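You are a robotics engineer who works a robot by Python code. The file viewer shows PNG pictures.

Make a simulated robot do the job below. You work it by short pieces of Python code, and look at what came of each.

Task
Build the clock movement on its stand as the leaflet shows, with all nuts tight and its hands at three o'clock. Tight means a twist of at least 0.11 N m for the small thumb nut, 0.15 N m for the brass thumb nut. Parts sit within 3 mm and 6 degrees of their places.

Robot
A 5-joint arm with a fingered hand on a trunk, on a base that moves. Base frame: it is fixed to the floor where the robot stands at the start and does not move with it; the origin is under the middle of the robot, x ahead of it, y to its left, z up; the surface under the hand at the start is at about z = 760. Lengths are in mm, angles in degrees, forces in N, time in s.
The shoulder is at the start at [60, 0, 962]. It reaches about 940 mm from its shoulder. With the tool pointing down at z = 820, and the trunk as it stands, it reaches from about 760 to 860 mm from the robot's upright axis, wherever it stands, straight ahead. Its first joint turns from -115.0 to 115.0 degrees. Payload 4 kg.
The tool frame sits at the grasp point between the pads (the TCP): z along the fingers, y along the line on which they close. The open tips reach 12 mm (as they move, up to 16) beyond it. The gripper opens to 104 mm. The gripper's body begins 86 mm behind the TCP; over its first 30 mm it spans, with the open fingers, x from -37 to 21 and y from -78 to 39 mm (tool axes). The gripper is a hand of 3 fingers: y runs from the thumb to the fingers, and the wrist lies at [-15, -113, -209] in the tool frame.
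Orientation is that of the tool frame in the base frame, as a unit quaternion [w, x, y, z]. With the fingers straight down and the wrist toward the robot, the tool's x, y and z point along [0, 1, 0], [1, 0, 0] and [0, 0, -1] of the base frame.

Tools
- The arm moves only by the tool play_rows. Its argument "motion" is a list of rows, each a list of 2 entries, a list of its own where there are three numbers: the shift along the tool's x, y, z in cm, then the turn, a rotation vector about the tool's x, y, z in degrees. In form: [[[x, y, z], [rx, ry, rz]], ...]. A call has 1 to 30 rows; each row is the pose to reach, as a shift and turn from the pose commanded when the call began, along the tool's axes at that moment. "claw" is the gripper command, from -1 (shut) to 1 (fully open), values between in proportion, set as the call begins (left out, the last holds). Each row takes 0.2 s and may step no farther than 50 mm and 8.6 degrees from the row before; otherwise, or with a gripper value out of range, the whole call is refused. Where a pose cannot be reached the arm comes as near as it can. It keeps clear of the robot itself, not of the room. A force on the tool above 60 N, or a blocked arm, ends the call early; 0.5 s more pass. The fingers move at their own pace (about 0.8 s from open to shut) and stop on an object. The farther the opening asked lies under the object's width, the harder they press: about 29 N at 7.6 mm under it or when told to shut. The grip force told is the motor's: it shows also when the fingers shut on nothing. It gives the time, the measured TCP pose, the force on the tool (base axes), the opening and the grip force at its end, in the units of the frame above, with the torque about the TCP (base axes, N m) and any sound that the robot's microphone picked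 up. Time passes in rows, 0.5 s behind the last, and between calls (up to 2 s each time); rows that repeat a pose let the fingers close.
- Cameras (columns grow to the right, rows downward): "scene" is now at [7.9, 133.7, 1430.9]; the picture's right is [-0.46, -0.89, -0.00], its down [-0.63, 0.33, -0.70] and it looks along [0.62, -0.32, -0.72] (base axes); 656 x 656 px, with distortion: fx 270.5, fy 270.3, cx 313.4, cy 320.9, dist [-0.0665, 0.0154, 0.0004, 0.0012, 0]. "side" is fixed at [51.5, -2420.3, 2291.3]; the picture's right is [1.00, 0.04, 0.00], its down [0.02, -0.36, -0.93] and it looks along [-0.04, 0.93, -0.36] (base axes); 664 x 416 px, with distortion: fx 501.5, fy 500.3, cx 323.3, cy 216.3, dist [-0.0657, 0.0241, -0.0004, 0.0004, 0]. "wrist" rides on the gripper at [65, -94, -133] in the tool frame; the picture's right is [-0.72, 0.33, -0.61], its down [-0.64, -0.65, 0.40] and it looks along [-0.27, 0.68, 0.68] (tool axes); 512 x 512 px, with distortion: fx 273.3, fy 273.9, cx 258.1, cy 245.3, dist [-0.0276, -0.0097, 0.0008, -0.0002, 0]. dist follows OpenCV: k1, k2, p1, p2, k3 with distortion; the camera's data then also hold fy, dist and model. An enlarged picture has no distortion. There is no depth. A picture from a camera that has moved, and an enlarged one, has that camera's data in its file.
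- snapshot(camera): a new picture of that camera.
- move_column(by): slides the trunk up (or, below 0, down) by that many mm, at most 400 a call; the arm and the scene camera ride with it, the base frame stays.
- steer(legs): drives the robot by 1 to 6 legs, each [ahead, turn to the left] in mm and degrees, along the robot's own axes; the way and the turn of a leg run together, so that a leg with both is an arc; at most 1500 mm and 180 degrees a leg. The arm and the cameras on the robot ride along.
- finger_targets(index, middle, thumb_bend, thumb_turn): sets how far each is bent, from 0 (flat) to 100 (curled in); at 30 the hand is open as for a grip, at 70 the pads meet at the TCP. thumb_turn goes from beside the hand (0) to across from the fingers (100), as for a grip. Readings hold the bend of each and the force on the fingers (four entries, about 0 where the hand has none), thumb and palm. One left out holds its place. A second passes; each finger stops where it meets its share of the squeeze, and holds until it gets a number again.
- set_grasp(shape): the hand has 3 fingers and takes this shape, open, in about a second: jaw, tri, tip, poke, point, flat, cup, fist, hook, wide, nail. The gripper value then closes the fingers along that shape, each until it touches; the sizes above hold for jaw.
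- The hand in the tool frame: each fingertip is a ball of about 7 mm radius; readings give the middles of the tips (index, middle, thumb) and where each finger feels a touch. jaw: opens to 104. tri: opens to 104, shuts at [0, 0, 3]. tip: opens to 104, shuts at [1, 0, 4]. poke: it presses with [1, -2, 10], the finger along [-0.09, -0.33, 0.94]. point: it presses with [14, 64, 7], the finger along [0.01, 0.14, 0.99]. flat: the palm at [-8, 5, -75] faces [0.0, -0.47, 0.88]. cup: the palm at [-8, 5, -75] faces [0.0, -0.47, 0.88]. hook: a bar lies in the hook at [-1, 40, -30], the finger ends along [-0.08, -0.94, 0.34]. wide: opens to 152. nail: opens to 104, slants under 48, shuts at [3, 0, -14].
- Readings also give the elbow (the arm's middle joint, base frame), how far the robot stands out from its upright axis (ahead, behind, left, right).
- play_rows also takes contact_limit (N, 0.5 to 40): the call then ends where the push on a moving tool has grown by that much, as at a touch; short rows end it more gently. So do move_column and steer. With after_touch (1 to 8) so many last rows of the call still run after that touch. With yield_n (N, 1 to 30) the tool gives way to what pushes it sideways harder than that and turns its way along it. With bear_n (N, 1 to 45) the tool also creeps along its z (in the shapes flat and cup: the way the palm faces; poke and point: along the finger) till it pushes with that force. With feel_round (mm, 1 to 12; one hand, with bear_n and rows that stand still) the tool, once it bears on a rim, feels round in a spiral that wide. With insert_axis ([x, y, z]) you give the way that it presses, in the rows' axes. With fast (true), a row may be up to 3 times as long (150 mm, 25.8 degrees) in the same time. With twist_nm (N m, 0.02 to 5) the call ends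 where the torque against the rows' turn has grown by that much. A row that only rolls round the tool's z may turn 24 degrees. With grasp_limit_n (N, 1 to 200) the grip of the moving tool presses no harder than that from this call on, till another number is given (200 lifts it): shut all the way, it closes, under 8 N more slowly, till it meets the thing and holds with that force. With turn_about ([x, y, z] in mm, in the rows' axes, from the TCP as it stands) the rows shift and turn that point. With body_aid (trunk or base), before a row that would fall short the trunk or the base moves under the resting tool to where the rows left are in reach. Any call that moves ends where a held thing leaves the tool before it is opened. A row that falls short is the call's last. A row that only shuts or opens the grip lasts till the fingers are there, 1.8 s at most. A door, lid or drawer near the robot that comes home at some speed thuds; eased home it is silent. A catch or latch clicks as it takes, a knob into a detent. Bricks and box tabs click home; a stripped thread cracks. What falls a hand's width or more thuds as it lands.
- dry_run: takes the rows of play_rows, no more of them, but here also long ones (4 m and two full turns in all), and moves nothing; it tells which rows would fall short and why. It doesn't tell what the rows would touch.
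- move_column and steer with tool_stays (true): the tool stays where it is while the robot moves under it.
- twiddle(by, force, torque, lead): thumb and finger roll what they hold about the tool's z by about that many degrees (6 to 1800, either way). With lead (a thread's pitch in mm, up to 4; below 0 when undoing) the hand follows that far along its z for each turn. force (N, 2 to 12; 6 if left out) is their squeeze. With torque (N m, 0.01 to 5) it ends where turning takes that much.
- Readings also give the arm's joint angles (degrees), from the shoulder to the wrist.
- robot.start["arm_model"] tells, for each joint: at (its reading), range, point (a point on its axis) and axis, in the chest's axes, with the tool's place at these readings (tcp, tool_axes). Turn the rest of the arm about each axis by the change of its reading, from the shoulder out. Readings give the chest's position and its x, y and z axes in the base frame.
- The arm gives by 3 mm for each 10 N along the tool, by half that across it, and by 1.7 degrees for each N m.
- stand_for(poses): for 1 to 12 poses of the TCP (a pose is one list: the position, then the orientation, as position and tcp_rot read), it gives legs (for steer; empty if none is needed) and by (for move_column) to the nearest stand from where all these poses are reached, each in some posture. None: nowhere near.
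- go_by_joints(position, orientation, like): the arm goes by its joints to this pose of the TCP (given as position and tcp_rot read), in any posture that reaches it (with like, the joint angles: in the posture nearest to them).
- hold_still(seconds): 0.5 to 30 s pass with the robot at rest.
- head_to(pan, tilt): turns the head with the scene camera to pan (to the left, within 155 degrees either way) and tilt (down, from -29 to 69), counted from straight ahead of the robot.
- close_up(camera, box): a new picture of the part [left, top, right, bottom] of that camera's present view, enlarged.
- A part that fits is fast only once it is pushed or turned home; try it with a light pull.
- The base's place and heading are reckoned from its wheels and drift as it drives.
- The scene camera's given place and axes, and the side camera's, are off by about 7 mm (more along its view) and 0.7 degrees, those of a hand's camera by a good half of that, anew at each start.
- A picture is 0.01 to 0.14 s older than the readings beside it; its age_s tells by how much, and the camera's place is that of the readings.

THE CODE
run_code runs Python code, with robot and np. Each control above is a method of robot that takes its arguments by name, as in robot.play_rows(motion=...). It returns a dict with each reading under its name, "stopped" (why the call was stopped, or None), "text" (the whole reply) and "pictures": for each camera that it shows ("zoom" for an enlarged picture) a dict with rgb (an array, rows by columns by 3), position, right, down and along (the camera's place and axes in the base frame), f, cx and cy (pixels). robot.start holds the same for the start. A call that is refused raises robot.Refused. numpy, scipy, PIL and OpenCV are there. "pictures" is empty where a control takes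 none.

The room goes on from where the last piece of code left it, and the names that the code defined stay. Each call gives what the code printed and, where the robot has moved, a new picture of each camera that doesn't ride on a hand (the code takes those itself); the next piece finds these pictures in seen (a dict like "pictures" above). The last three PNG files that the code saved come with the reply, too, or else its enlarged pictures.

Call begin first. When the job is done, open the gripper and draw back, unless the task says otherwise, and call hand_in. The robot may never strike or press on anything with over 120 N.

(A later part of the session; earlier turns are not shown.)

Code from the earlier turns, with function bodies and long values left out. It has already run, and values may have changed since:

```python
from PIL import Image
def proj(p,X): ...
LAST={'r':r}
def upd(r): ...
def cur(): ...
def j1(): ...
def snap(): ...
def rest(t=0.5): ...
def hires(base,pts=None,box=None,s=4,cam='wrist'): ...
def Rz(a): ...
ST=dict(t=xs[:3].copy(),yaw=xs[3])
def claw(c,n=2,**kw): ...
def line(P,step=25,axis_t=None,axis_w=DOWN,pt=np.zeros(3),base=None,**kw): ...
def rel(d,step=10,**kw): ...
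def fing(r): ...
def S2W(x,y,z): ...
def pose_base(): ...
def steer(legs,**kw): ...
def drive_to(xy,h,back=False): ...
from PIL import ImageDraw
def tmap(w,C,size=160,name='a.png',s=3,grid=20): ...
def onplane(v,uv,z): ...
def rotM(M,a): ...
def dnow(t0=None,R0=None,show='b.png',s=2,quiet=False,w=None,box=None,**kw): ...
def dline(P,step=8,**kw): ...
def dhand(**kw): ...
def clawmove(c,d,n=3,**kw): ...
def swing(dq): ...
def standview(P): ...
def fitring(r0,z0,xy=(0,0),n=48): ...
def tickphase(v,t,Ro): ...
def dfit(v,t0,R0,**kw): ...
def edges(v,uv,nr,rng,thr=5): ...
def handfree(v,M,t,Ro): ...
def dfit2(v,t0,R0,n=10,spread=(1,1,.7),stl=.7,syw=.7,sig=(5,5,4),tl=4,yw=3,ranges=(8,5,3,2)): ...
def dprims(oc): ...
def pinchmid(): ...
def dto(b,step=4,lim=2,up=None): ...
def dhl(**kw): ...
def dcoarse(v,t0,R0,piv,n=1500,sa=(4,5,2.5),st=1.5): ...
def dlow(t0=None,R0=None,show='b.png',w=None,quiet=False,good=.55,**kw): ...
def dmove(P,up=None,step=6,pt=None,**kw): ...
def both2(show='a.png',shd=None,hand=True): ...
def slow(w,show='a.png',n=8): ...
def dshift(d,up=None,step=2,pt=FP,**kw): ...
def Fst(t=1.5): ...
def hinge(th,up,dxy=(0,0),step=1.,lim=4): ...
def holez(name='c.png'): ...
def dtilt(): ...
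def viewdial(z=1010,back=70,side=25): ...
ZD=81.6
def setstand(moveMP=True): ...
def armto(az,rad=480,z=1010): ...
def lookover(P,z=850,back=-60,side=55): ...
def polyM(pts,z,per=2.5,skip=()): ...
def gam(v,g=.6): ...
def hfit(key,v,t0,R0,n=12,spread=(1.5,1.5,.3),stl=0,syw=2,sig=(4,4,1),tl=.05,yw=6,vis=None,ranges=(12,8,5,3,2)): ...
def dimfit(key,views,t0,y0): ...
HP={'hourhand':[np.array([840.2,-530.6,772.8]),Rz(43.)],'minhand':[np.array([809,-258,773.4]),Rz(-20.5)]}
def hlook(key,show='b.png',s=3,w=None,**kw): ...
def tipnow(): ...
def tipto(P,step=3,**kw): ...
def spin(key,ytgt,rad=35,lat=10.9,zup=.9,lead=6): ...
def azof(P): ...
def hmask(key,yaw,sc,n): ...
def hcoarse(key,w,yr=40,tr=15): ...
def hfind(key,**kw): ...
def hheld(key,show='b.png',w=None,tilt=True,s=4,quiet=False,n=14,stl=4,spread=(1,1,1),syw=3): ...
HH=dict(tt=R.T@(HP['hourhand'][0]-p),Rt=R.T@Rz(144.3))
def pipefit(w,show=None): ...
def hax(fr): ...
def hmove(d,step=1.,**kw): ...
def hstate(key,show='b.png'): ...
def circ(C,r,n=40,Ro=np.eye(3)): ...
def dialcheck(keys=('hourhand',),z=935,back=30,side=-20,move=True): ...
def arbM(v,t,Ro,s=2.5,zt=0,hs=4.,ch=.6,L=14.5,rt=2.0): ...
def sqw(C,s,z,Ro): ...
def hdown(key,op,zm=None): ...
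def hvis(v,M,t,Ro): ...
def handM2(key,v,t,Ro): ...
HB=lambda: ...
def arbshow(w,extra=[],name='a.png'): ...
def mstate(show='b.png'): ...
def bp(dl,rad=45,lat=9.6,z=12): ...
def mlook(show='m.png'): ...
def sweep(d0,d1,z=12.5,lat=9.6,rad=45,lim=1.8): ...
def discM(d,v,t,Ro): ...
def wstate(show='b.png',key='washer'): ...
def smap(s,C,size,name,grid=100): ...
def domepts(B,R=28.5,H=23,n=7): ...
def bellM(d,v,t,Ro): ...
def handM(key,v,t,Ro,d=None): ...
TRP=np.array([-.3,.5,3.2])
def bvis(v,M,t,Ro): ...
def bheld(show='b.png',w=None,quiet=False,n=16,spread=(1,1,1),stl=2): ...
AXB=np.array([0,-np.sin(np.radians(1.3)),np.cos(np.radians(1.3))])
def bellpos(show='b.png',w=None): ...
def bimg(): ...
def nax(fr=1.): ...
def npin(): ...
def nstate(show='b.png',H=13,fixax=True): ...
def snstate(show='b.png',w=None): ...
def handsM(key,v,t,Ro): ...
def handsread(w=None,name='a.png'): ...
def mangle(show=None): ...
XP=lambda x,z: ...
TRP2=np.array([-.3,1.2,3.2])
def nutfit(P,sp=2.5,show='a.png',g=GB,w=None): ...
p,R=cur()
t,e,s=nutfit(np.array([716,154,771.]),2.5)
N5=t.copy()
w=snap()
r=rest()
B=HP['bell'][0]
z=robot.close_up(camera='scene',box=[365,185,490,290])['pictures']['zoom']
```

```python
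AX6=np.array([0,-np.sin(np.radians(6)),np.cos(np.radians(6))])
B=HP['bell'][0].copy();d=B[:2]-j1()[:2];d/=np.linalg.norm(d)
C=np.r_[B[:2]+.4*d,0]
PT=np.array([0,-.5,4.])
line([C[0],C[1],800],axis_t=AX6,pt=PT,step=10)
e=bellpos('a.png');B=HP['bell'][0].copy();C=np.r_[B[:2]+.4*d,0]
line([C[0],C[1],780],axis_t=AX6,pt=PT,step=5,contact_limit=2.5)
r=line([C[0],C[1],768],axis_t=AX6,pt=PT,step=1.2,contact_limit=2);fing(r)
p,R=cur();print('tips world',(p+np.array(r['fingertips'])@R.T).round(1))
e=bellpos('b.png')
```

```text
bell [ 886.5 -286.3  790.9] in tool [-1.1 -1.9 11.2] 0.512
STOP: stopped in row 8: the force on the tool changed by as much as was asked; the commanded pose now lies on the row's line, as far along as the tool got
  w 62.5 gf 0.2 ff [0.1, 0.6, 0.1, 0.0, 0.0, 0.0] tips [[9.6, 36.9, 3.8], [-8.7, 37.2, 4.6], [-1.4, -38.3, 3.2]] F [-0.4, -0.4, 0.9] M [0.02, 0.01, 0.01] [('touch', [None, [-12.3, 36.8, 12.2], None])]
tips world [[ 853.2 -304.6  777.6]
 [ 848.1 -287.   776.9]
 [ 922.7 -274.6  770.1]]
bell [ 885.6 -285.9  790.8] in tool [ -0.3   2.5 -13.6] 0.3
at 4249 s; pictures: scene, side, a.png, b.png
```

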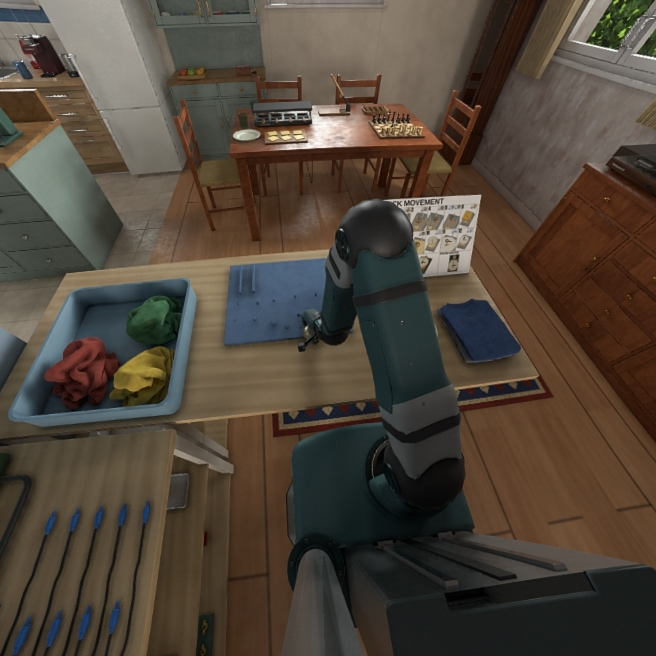

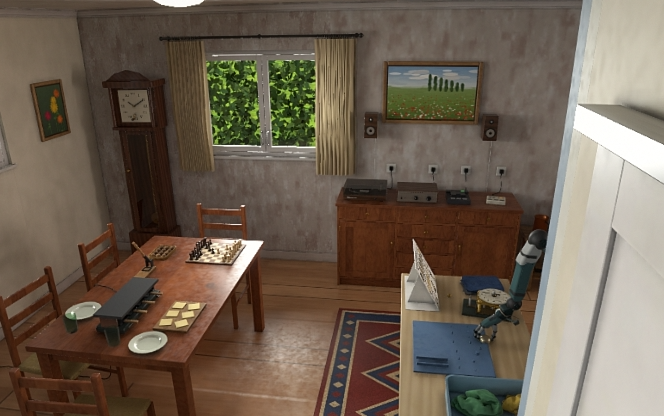

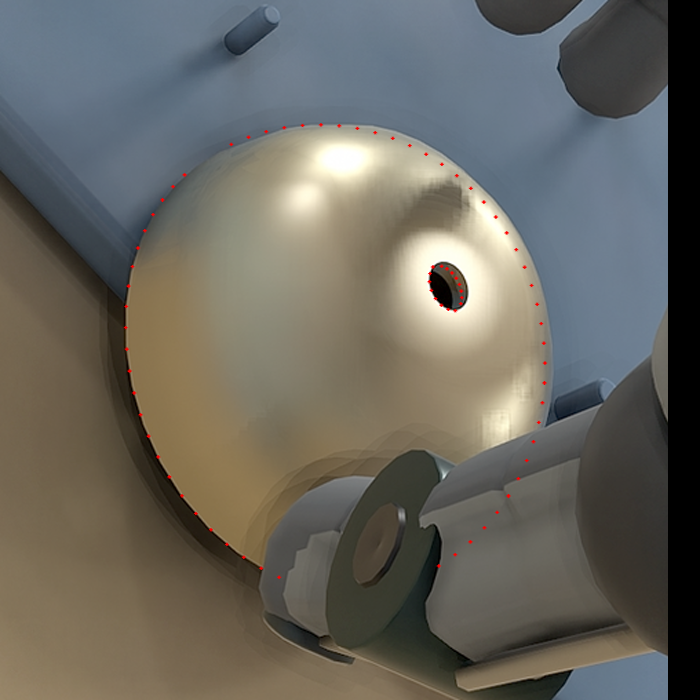

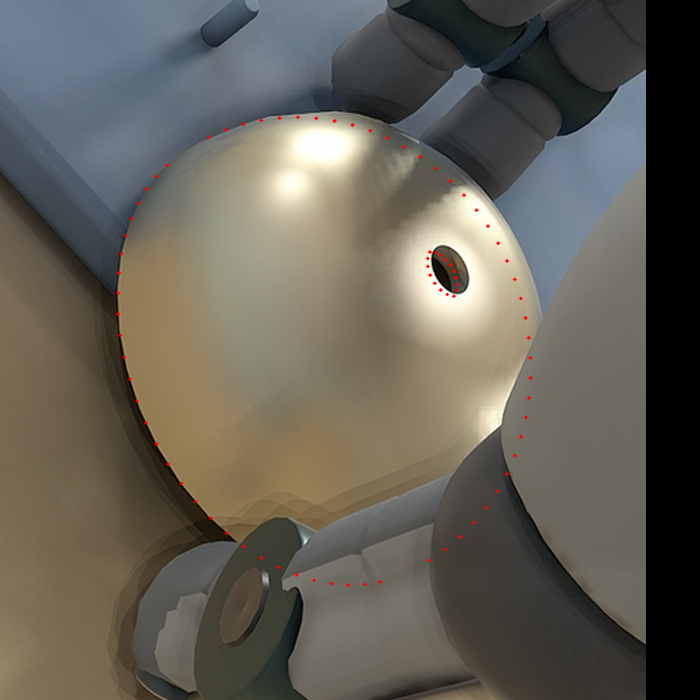

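```python
r=claw(-1,6,grasp_limit_n=5,bear_n=2);fing(r)
p,R=cur();print('tips world',(p+np.array(r['fingertips'])@R.T).round(1))
w=snap();B=HP['bell'][0];v=gam(hires(w,[B+[a,b,c] for a in(-38,38) for b in(-38,38) for c in(-26,2)],s=4),.7);Image.fromarray(v['rgb']).save('a.png')
```

```text
w 47.3 gf 4.9 ff [2.6, 3.0, 0.0, 0.0, 4.8, 0.0] tips [[9.2, 29.3, 3.8], [-9.2, 29.7, 4.9], [0.0, -32.9, 3.1]] F [0.0, -0.6, 3.0] M [-0.01, 0.01, 0.0] [('touch', [[6.7, 25.1, 5.8], [-9.3, 25.8, 6.3], [-1.0, -27.2, 4.8]])]
tips world [[ 860.  -303.1  777.8]
 [ 854.8 -285.5  776.8]
 [ 917.5 -278.2  771.8]]
at 4252 s; pictures: scene, side, a.png
```

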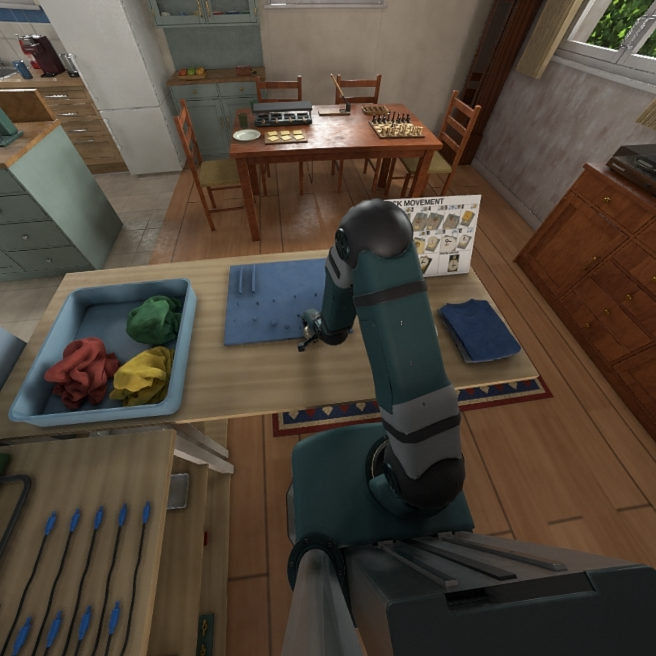

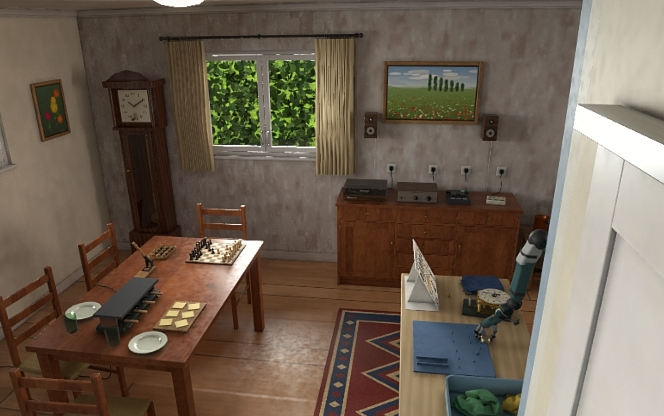

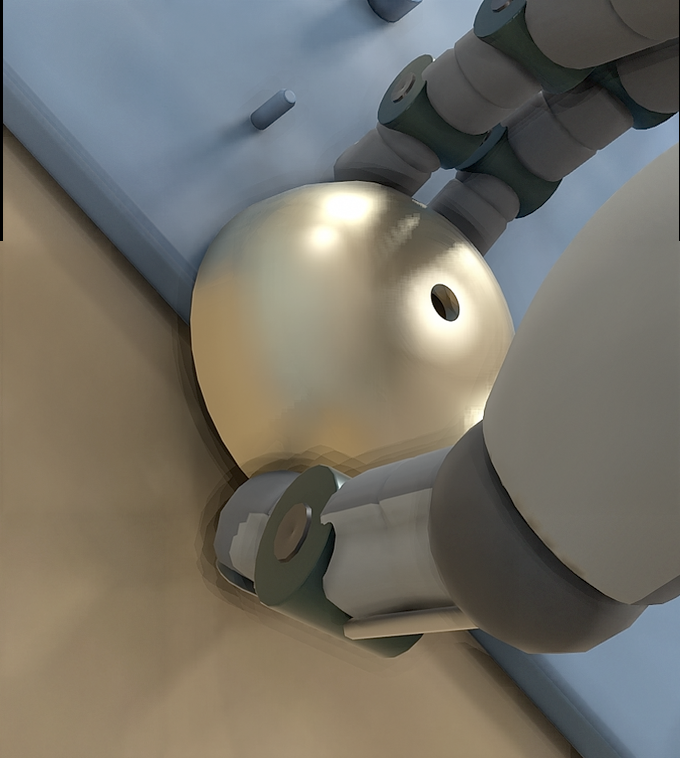

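```python
r=claw(-1,3,grasp_limit_n=17);fing(r)
r=rel([0,0,7],step=2.5);fing(r)
for k in range(2):
    r=rest(1.5);print(r['clock'],r['mean force']);fing(r)
w=snap();B=HP['bell'][0]+[0,0,5];v=gam(hires(w,[B+[a,b,c] for a in(-38,38) for b in(-38,38) for c in(-26,2)],s=3),.7);Image.fromarray(v['rgb']).save('a.png')
ok=r['grip_width']>40.5 and r['mean force'][2]<-.3
print(ok,cur()[0])
```

```text
w 45.0 gf 16.5 ff [7.2, 8.2, 0.0, 0.1, 14.4, 0.0] tips [[9.5, 28.3, 4.6], [-9.5, 30.0, 4.2], [0.0, -31.8, 3.1]] F [-0.5, -0.1, 2.8] M [0.04, -0.06, -0.03] [('touch', [[7.7, 24.5, 5.6], [-8.6, 25.7, 4.9], [-0.9, -28.5, 5.9]])]
  w 42.7 gf 16.9 ff [6.4, 6.8, 0.1, 0.1, 12.8, 0.0] tips [[9.2, 27.2, 3.6], [-9.5, 30.0, 4.2], [-0.4, -30.5, 2.8]] F [0.6, -0.1, -0.4] M [-0.01, -0.02, 0.0] [('touch', [[6.9, 22.5, 5.4], [-7.7, 24.2, 5.1], [-0.2, -26.4, 5.5]])]
4254.8 [-0.06, 0.02, -0.75]
  w 42.9 gf 16.8 ff [6.4, 6.8, 0.0, 0.0, 12.8, 0.0] tips [[9.2, 27.2, 3.6], [-9.5, 30.0, 4.2], [-0.4, -30.5, 2.8]] F [0.0, -0.2, -0.5] M [0.0, -0.01, 0.01] [('touch', [[6.8, 22.5, 5.3], [-7.8, 24.5, 4.7], [-0.1, -26.1, 4.8]])]
4256.3 [0.03, 0.13, -0.83]
  w 42.9 gf 17.4 ff [6.4, 6.8, 0.1, 0.1, 12.7, 0.0] tips [[9.2, 27.2, 3.6], [-9.5, 30.0, 4.2], [-0.4, -30.5, 2.8]] F [-0.1, -0.4, -0.6] M [-0.01, 0.03, -0.03] [('touch', [[6.6, 22.6, 4.6], [-8.3, 24.3, 4.6], [0.4, -25.4, 5.3]])]
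True [ 885.6 -285.5  783.5]
at 4256 s; pictures: scene, side, a.png
```

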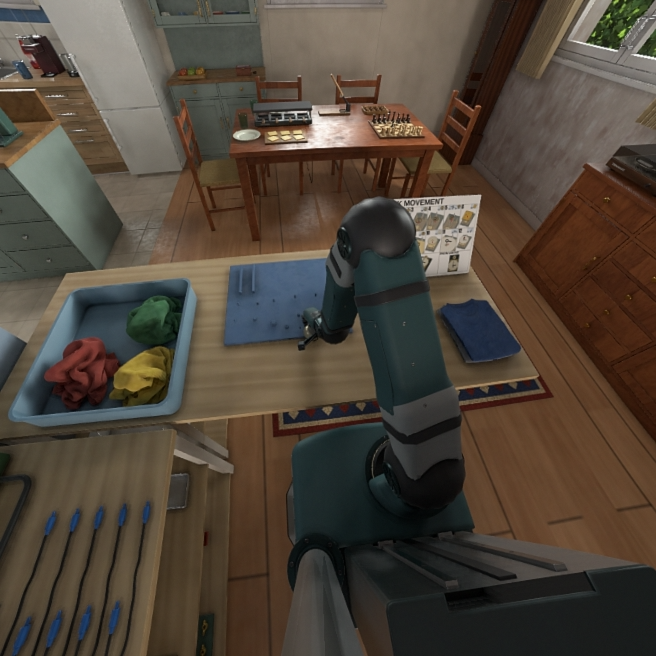

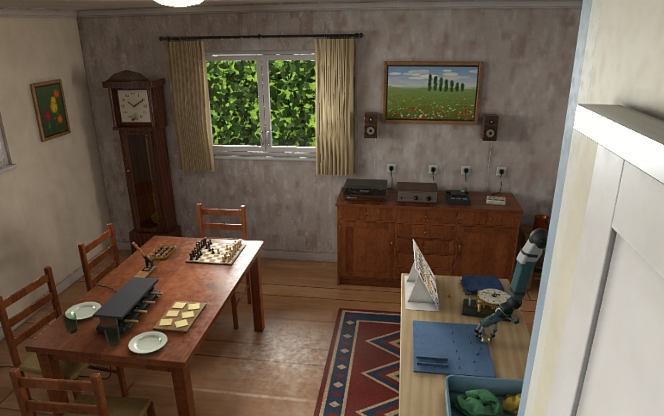

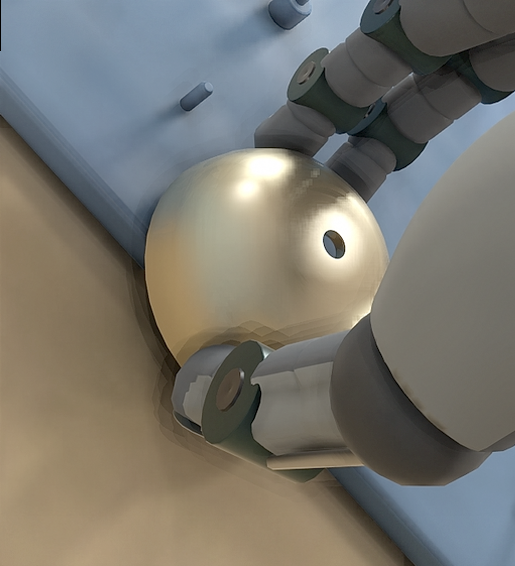

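```python
PT=np.array([0,-.5,4.])
def go(P,step=14,**kw):
    r=line(P,axis_t=AX6,pt=PT,step=step,**kw);print(r['clock'],np.round(r['position']),'w',r['grip_width'],r['fingertips'],r['ft_force'],r['stopped']);return r['grip_width']>39.5 and not r['stopped']
ok=go([885.6,-285.5,812],6)
for P in ([735,-200,812],[722,-70,800],[718,100,800],[715,260,798]):
    if ok: ok=go(P)
if ok:
    ok=go([715,260,778],5)
    r=line([715,260,760],axis_t=AX6,pt=PT,step=1.2,contact_limit=1.8);fing(r)
w=snap();p,R=cur();print((p+R@PT).round(1));v=gam(hires(w,[p+[a,b,c] for a in(-42,42) for b in(-42,42) for c in(-16,14)],s=3),.7);Image.fromarray(v['rgb']).save('a.png')
```

```text
4257.8 [ 886. -286.  818.] w 42.1 [[9.2, 27.2, 3.6], [-9.5, 30.0, 4.2], [-0.4, -30.5, 2.8]] [-0.9, 0.1, -1.1] None
4261.3 [ 734. -201.  815.] w 41.7 [[9.2, 27.2, 3.6], [-9.5, 30.0, 4.2], [-0.4, -30.5, 2.8]] [0.0, 0.5, -0.5] None
4263.7 [723. -70. 802.] w 41.3 [[8.2, 25.5, 3.2], [-8.2, 28.3, 4.0], [-0.6, -30.0, 2.3]] [-0.4, 0.3, 0.0] None
4266.8 [717. 102. 806.] w 41.1 [[8.2, 25.5, 3.2], [-8.7, 28.6, 4.6], [-0.6, -30.0, 2.3]] [-0.2, 0.3, -0.5] None
4269.5 [715. 258. 803.] w 41.1 [[8.2, 25.5, 3.2], [-8.7, 28.6, 4.6], [-0.6, -30.0, 2.3]] [1.0, 0.6, -0.4] None
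4270.8 [716. 260. 782.] w 41.1 [[8.2, 25.5, 3.2], [-8.7, 28.6, 4.6], [-0.6, -30.0, 2.3]] [-0.2, -0.4, -0.5] None
STOP: stopped in row 8: the force on the tool changed by as much as was asked; the commanded pose now lies on the row's line, as far along as the tool got
  w 41.0 gf 17.2 ff [6.1, 7.5, 0.1, 0.1, 13.8, 0.1] tips [[8.2, 25.5, 3.2], [-8.7, 28.6, 4.6], [-0.6, -30.0, 2.3]] F [0.4, -0.1, 0.2] M [-0.02, -0.04, 0.0] [('touch', [[6.0, 21.9, 4.3], [-8.1, 23.7, 4.9], [-0.7, -24.7, 4.9]])]
[714.5 261.7 771. ]
at 4273 s; pictures: scene, side, a.png
```

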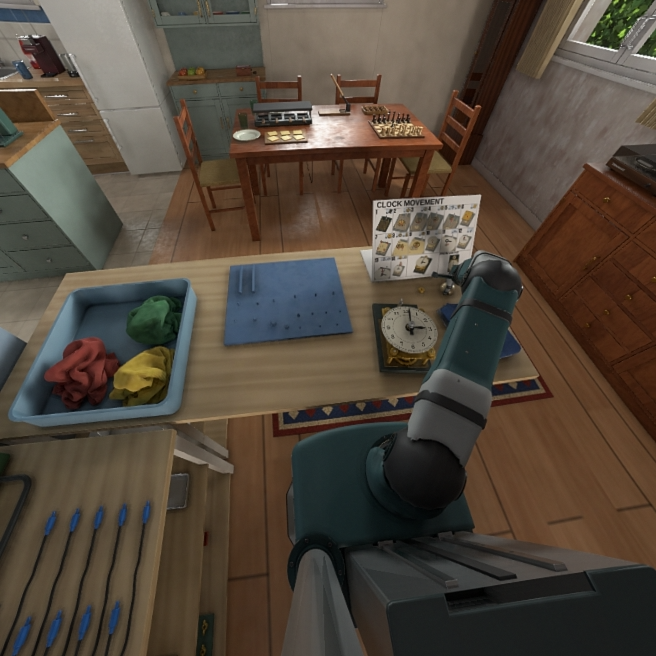

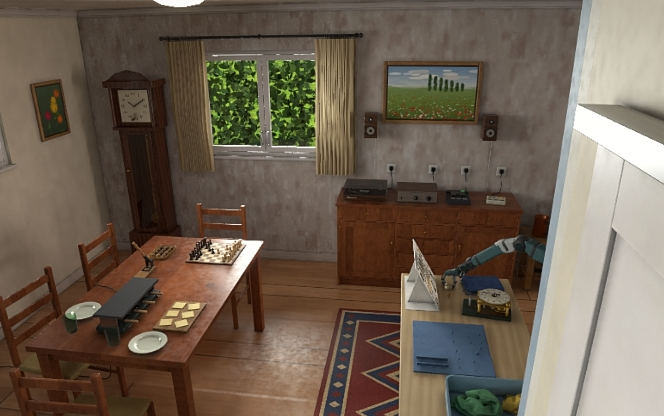

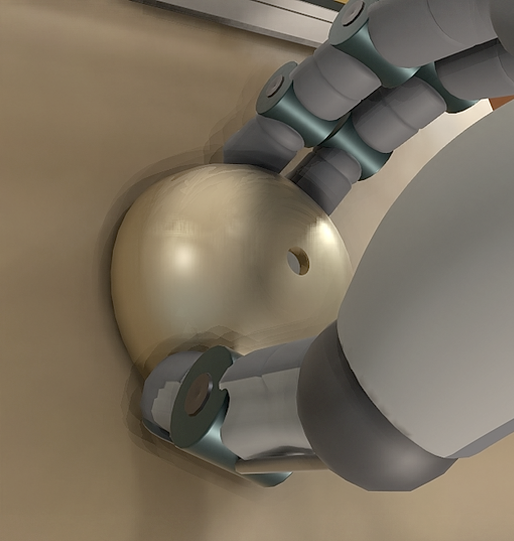

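```python
r=line([714.5,261.5,769.5],axis_t=AX6,pt=PT,step=.8,contact_limit=2)
r=claw(-1,2,grasp_limit_n=4);fing(r)
r=claw(56/52-1,4);fing(r)
r=rel([0,0,50],step=10,contact_limit=4)
HP['bell']=[np.array([714.5,261.5,782.3]),np.eye(3)]
for k in range(2): e=bellpos('a.png')
Image.fromarray(snap()['rgb']).resize((800,800)).save('b.png')
z=robot.close_up(camera='scene',box=[365,185,490,290])['pictures']['zoom']
Image.fromarray(z['rgb']).resize((1000,int(1000*z['rgb'].shape[0]/z['rgb'].shape[1])),Image.LANCZOS).save('c.png')
```

```text
STOP: stopped in row 2: the force on the tool changed by as much as was asked; the commanded pose now lies on the row's line, as far along as the tool got
  w 43.1 gf 4.7 ff [1.5, 3.0, 0.0, 0.1, 4.7, 0.0] tips [[9.0, 26.9, 3.5], [-8.7, 29.0, 4.7], [-0.6, -31.0, 2.9]] F [-0.9, 0.1, -0.8] M [-0.01, -0.02, 0.01] [('touch', [[7.2, 22.9, 5.1], [-8.1, 24.3, 5.1], [-0.8, -25.8, 5.1]])]
  w 55.7 gf 0.0 ff [0.0, 0.0, 0.0, 0.0, 0.6, 0.1] tips [[9.1, 35.5, 3.8], [-9.0, 34.9, 4.8], [-0.2, -37.8, 2.8]] F [0.5, 0.2, 0.6] M [-0.02, 0.02, 0.01] [('touch', [None, None, [4.0, -42.4, 10.7]])]
bell [714.7 264.3 782.2] in tool [-3.5 -3.8 42.8] 0.27
bell [714.7 264.2 782.3] in tool [-3.4 -3.8 42.7] 0.255
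at 4279 s; pictures: scene, side, a.png, b.png, c.png
```

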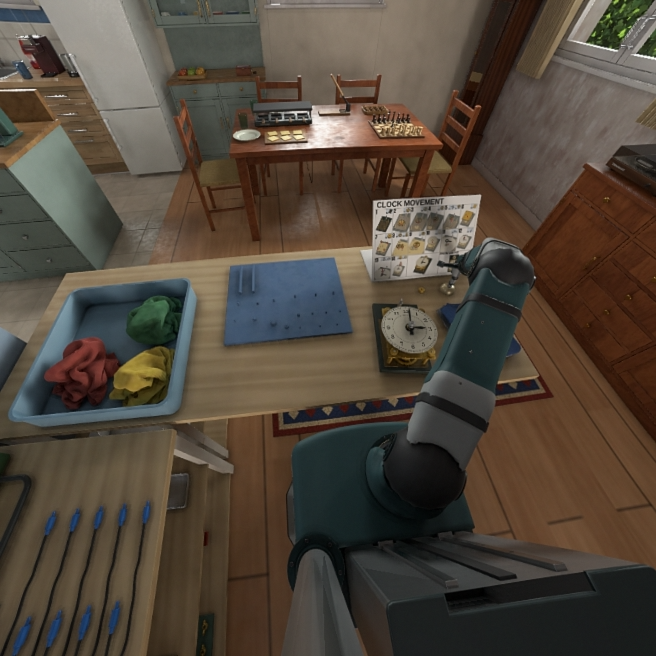

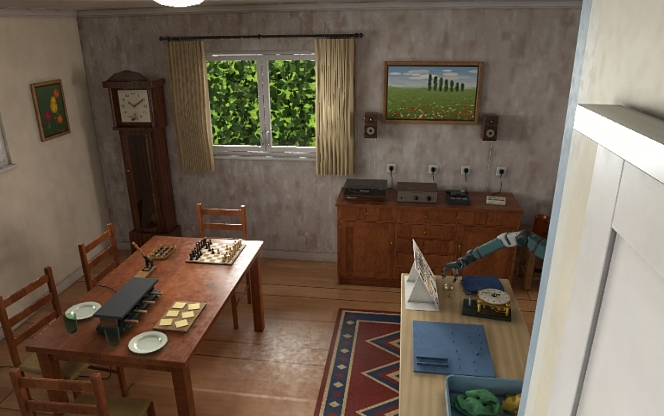

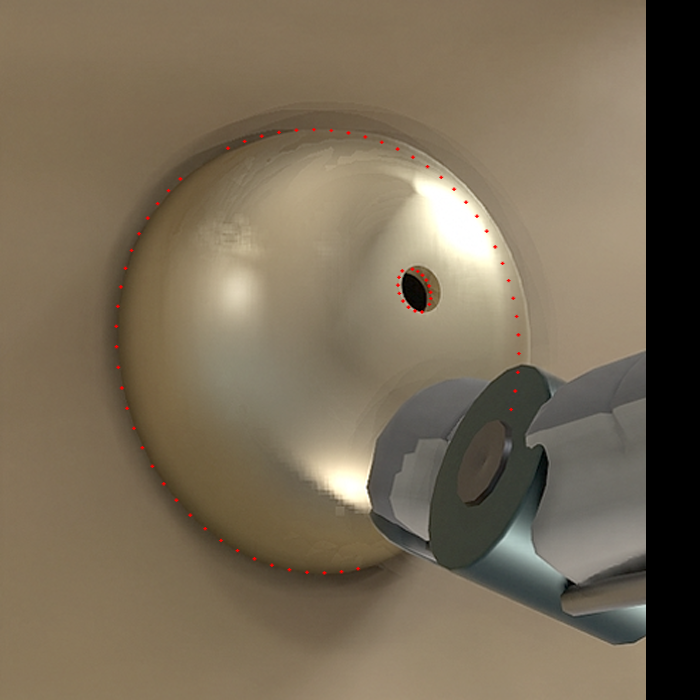

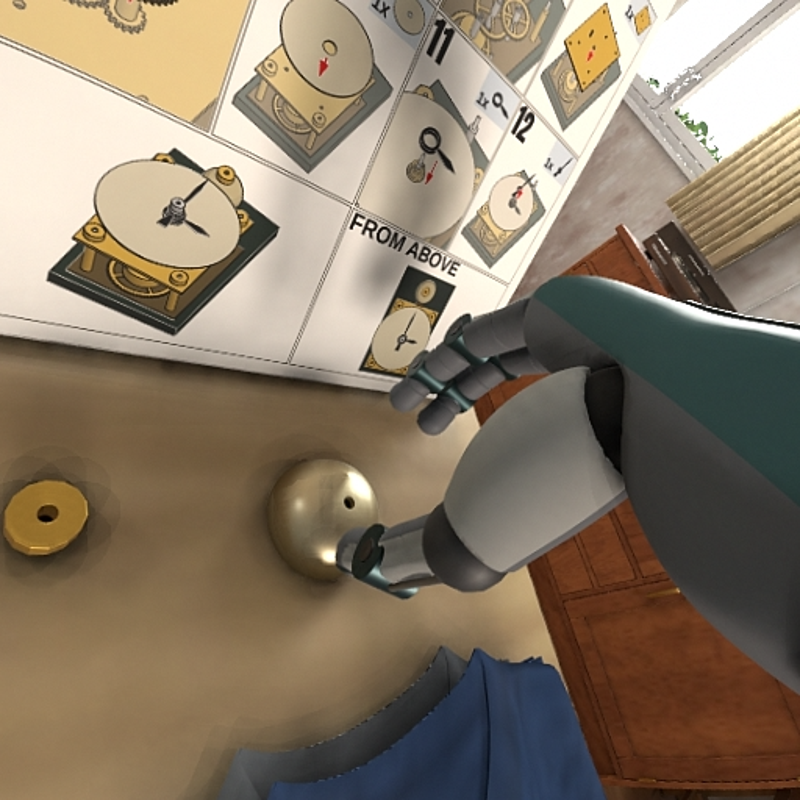

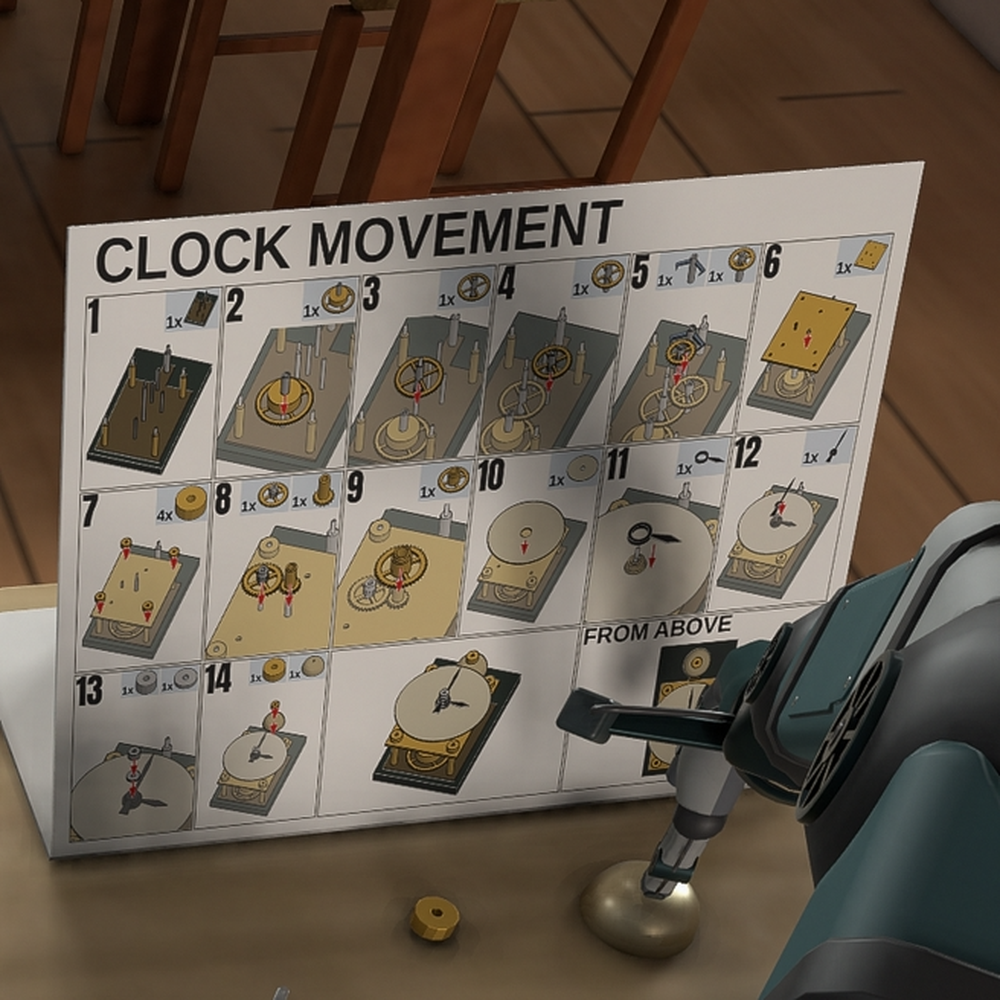

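```python
W2S=lambda P: Rz(ST['yaw']).T@(np.array(P)-ST['t'])
BS=W2S(HP['bell'][0]);NS5=W2S(N5);print(BS,NS5)
p,R=cur();line([p[0]+40,p[1]-20,1000],step=20)
armto(170,480,1050)
ims=[]
for pan,tilt in((-70,50),(-140,45)):
    upd(robot.head_to(pan=pan,tilt=tilt));s=robot.snapshot(camera='scene')['pictures']['scene']
    im=Image.fromarray(s['rgb']).resize((984,984));d=ImageDraw.Draw(im)
    for x in range(600,2401,200):
        for y in range(-600,1601,200):
            P=np.array([x,y,0.])
            if (P-s['position'])@s['along']>600:
                u=proj(s,P)*1.5
                if 0<u[0]<984 and 0<u[1]<984: d.ellipse([u[0]-2,u[1]-2,u[0]+2,u[1]+2],fill='red');d.text((u[0]+3,u[1]),'%d,%d'%(x/100,y/100),fill='yellow')
    ims.append(im)
ims[0].save('a.png');ims[1].save('b.png');print(LAST['r']['stands out'],cur()[0])
```

```text
[226.25 263.8   -1.37] [117.42 248.73 -13.34]
[602.0, 286.0, 326.0, 326.0] [ 865.6  -66.9 1052.1]
at 4288 s; pictures: scene, side, a.png, b.png
```

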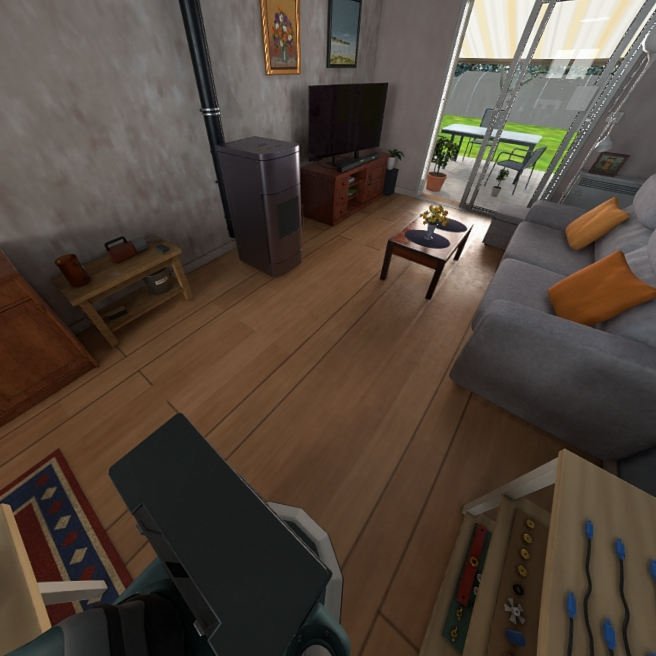

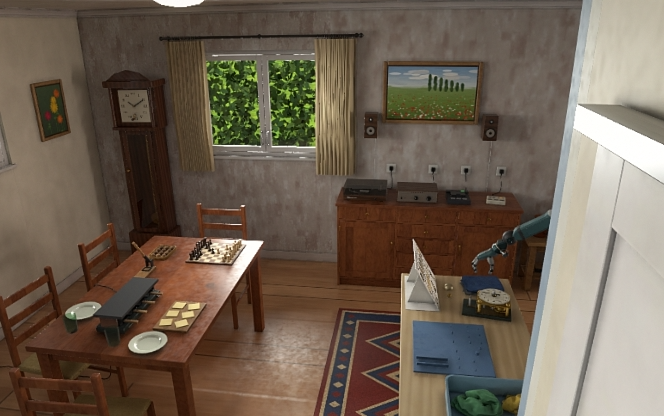

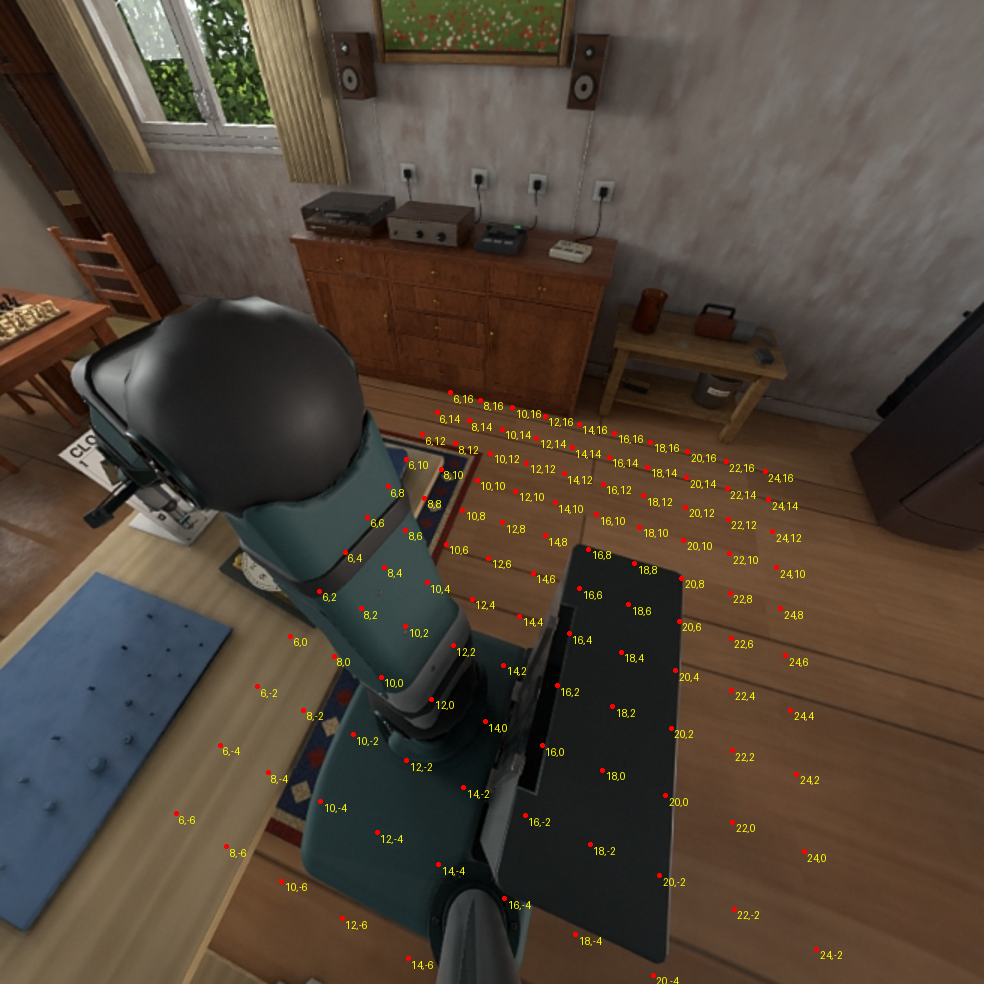

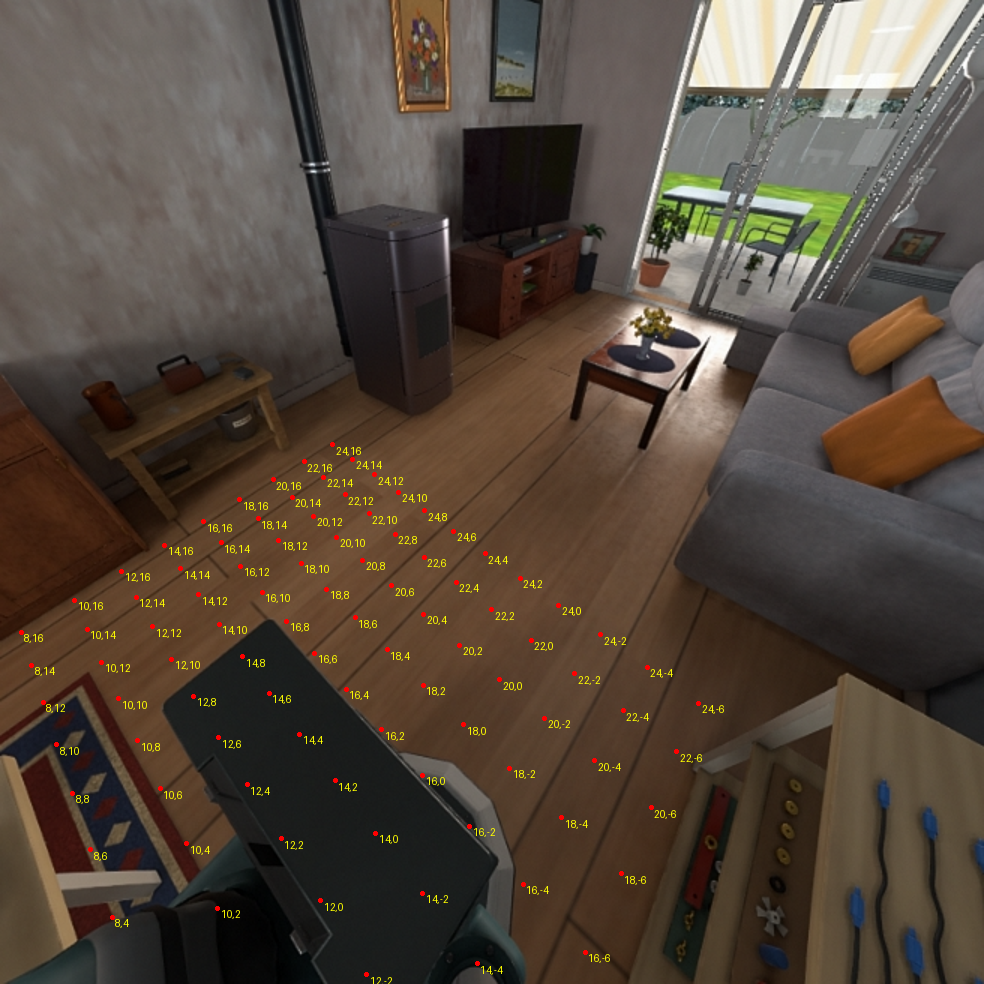

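```python
upd(robot.head_to(pan=-5,tilt=55))
steer([[-200,0]]);print(pose_base())
drive_to((1600,1000),180)
drive_to((1185,1000),250)
s=robot.snapshot(camera='scene')['pictures']['scene']
im=Image.fromarray(s['rgb']).resize((984,984));d=ImageDraw.Draw(im)
for x in range(600,1601,100):
    for y in range(100,901,100):
        u=proj(s,np.array([x,y,0.]))*1.5
        if 0<u[0]<984 and 0<u[1]<984: d.ellipse([u[0]-2,u[1]-2,u[0]+2,u[1]+2],fill='red');d.text((u[0]+3,u[1]),'%d,%d'%(x/100,y/100),fill='yellow')
for P in ([1103,440,758.5],S2W(0,0,ZD),HP['bell'][0],N5):
    u=proj(s,np.array(P,float))*1.5;d.ellipse([u[0]-3,u[1]-3,u[0]+3,u[1]+3],fill='lime')
im.save('a.png')
```

```text
[1604.4 -145.4 -178.6]
base [1588.5  979.3 -179.8]
base [1179.3 1004.4 -110. ]
at 4315 s; pictures: scene, side, a.png
```

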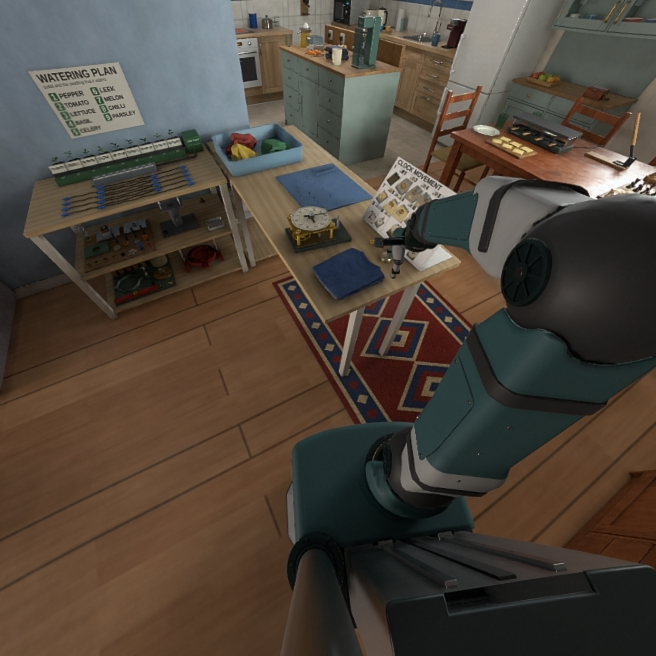

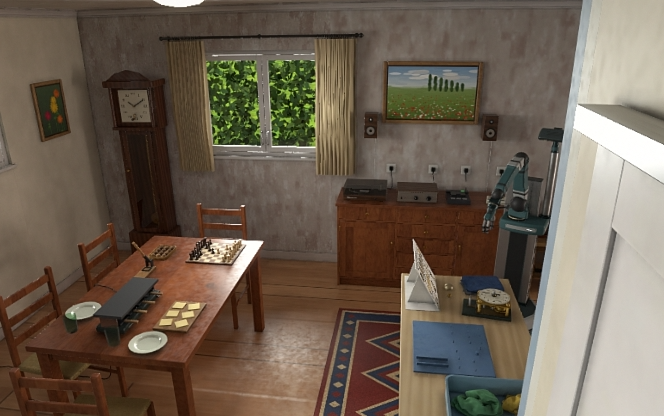

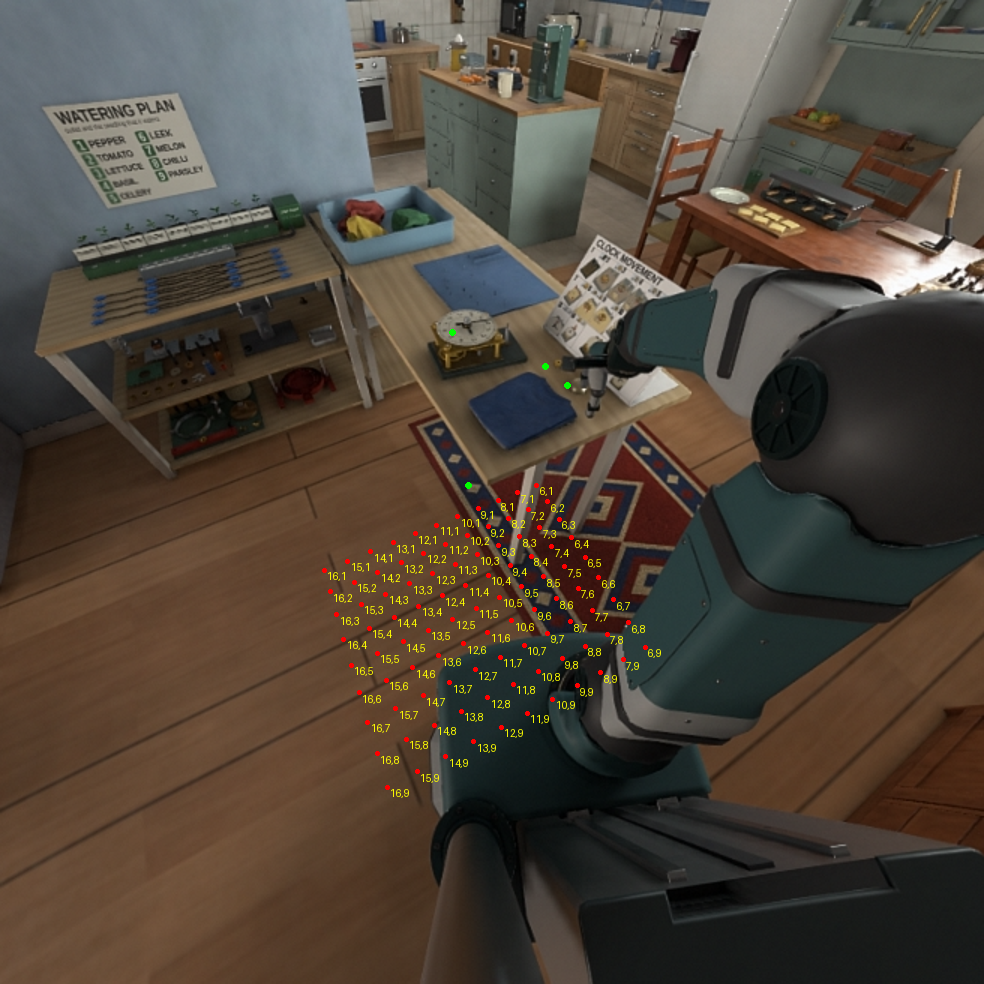

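```python
D=onplane(s,np.array([467.5,325])/1.5,ST['t'][2]+ZD);Cn=onplane(s,np.array([492,482])/1.5,758.5);print(D,Cn,S2W(0,0,ZD))
r=steer([[260,0]],contact_limit=10);print(pose_base(),j1(),r['stands out'])
s=robot.snapshot(camera='scene')['pictures']['scene']
Image.fromarray(s['rgb']).resize((984,984)).save('a.png')
```

```text
[900.84  -2.47 865.29] [1047.36  453.87  758.5 ] [952.76  10.94 865.29]
[1088.8  761.8 -109.5] [1089.56  690.15 1098.71] [606.0, 286.0, 329.0, 326.0]
at 4321 s; pictures: scene, side, a.png
```

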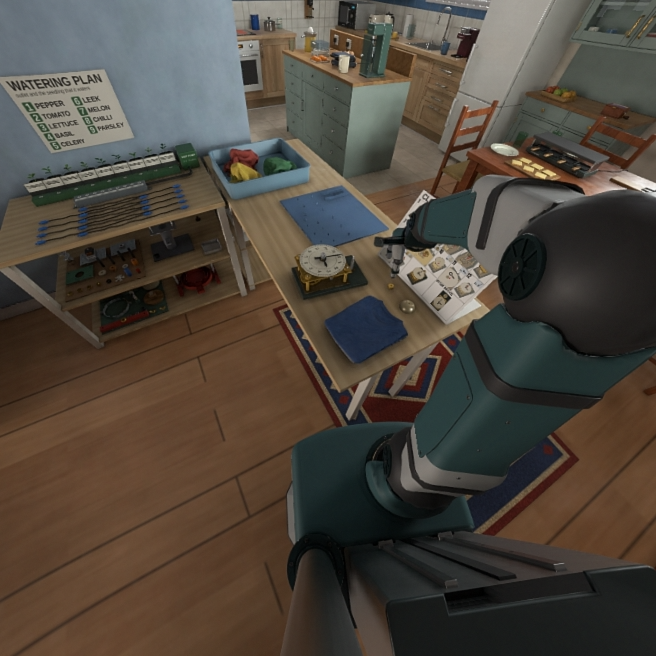

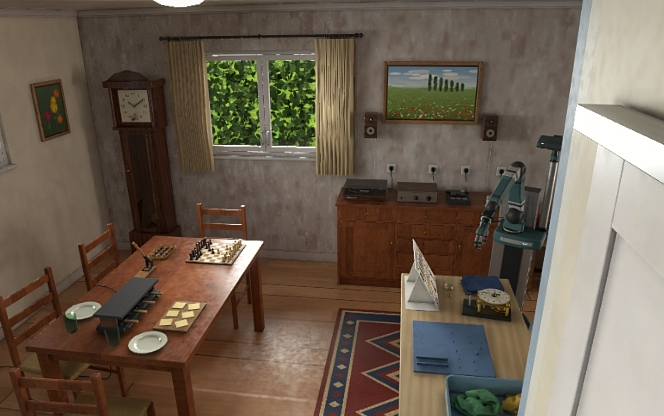

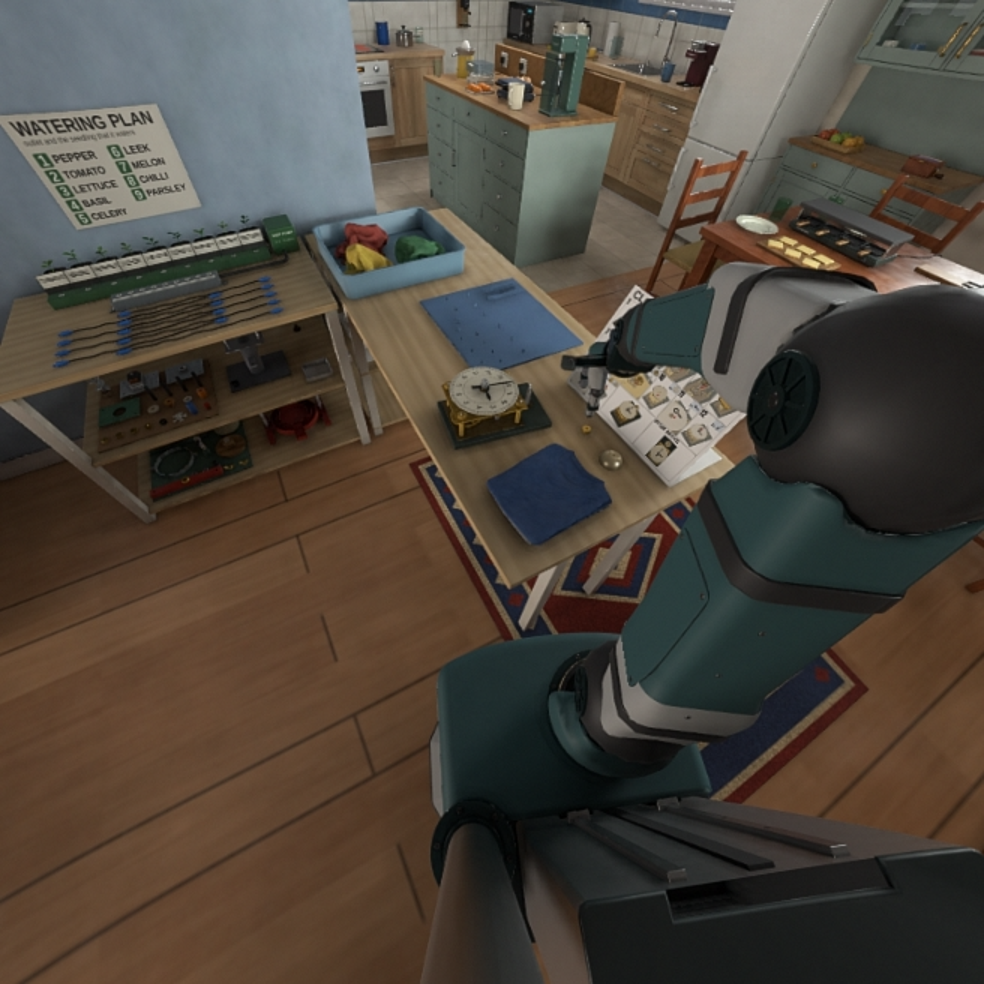

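```python
D=onplane(s,np.array([484,390])/1.5,ST['t'][2]+ZD);print(D,onplane(s,np.array([611,458])/1.5,775),onplane(s,np.array([586,428])/1.5,768))
ST['t']=np.r_[D[:2],ST['t'][2]]
viewdial()
dnow(S2W(0,0,ZD),Rz(ST['yaw']),n=80,spread=(10,10,1),stl=.3,syw=3,tl=1,sig=(20,20,4),ranges=(14,9,5,3,2))
print(LAST['r']['chest axes'])
```

```text
[913.24   8.33 865.29] [681.82 264.53 775.  ] [677.46 150.43 768.  ]
dial [910.7   2.6 865.7] yaw 83.7 tilt [-0.   0.1] 0.928 tips [[46.8, 8.8, 140.3], [51.5, 26.3, 139.4], [118.5, 0.7, 140.8]]
[[-0.3337, -0.9427, 0.0004], [0.9425, -0.3337, -0.0202], [0.0192, -0.0064, 0.9998]]
at 4323 s; pictures: scene, side, b.png
```

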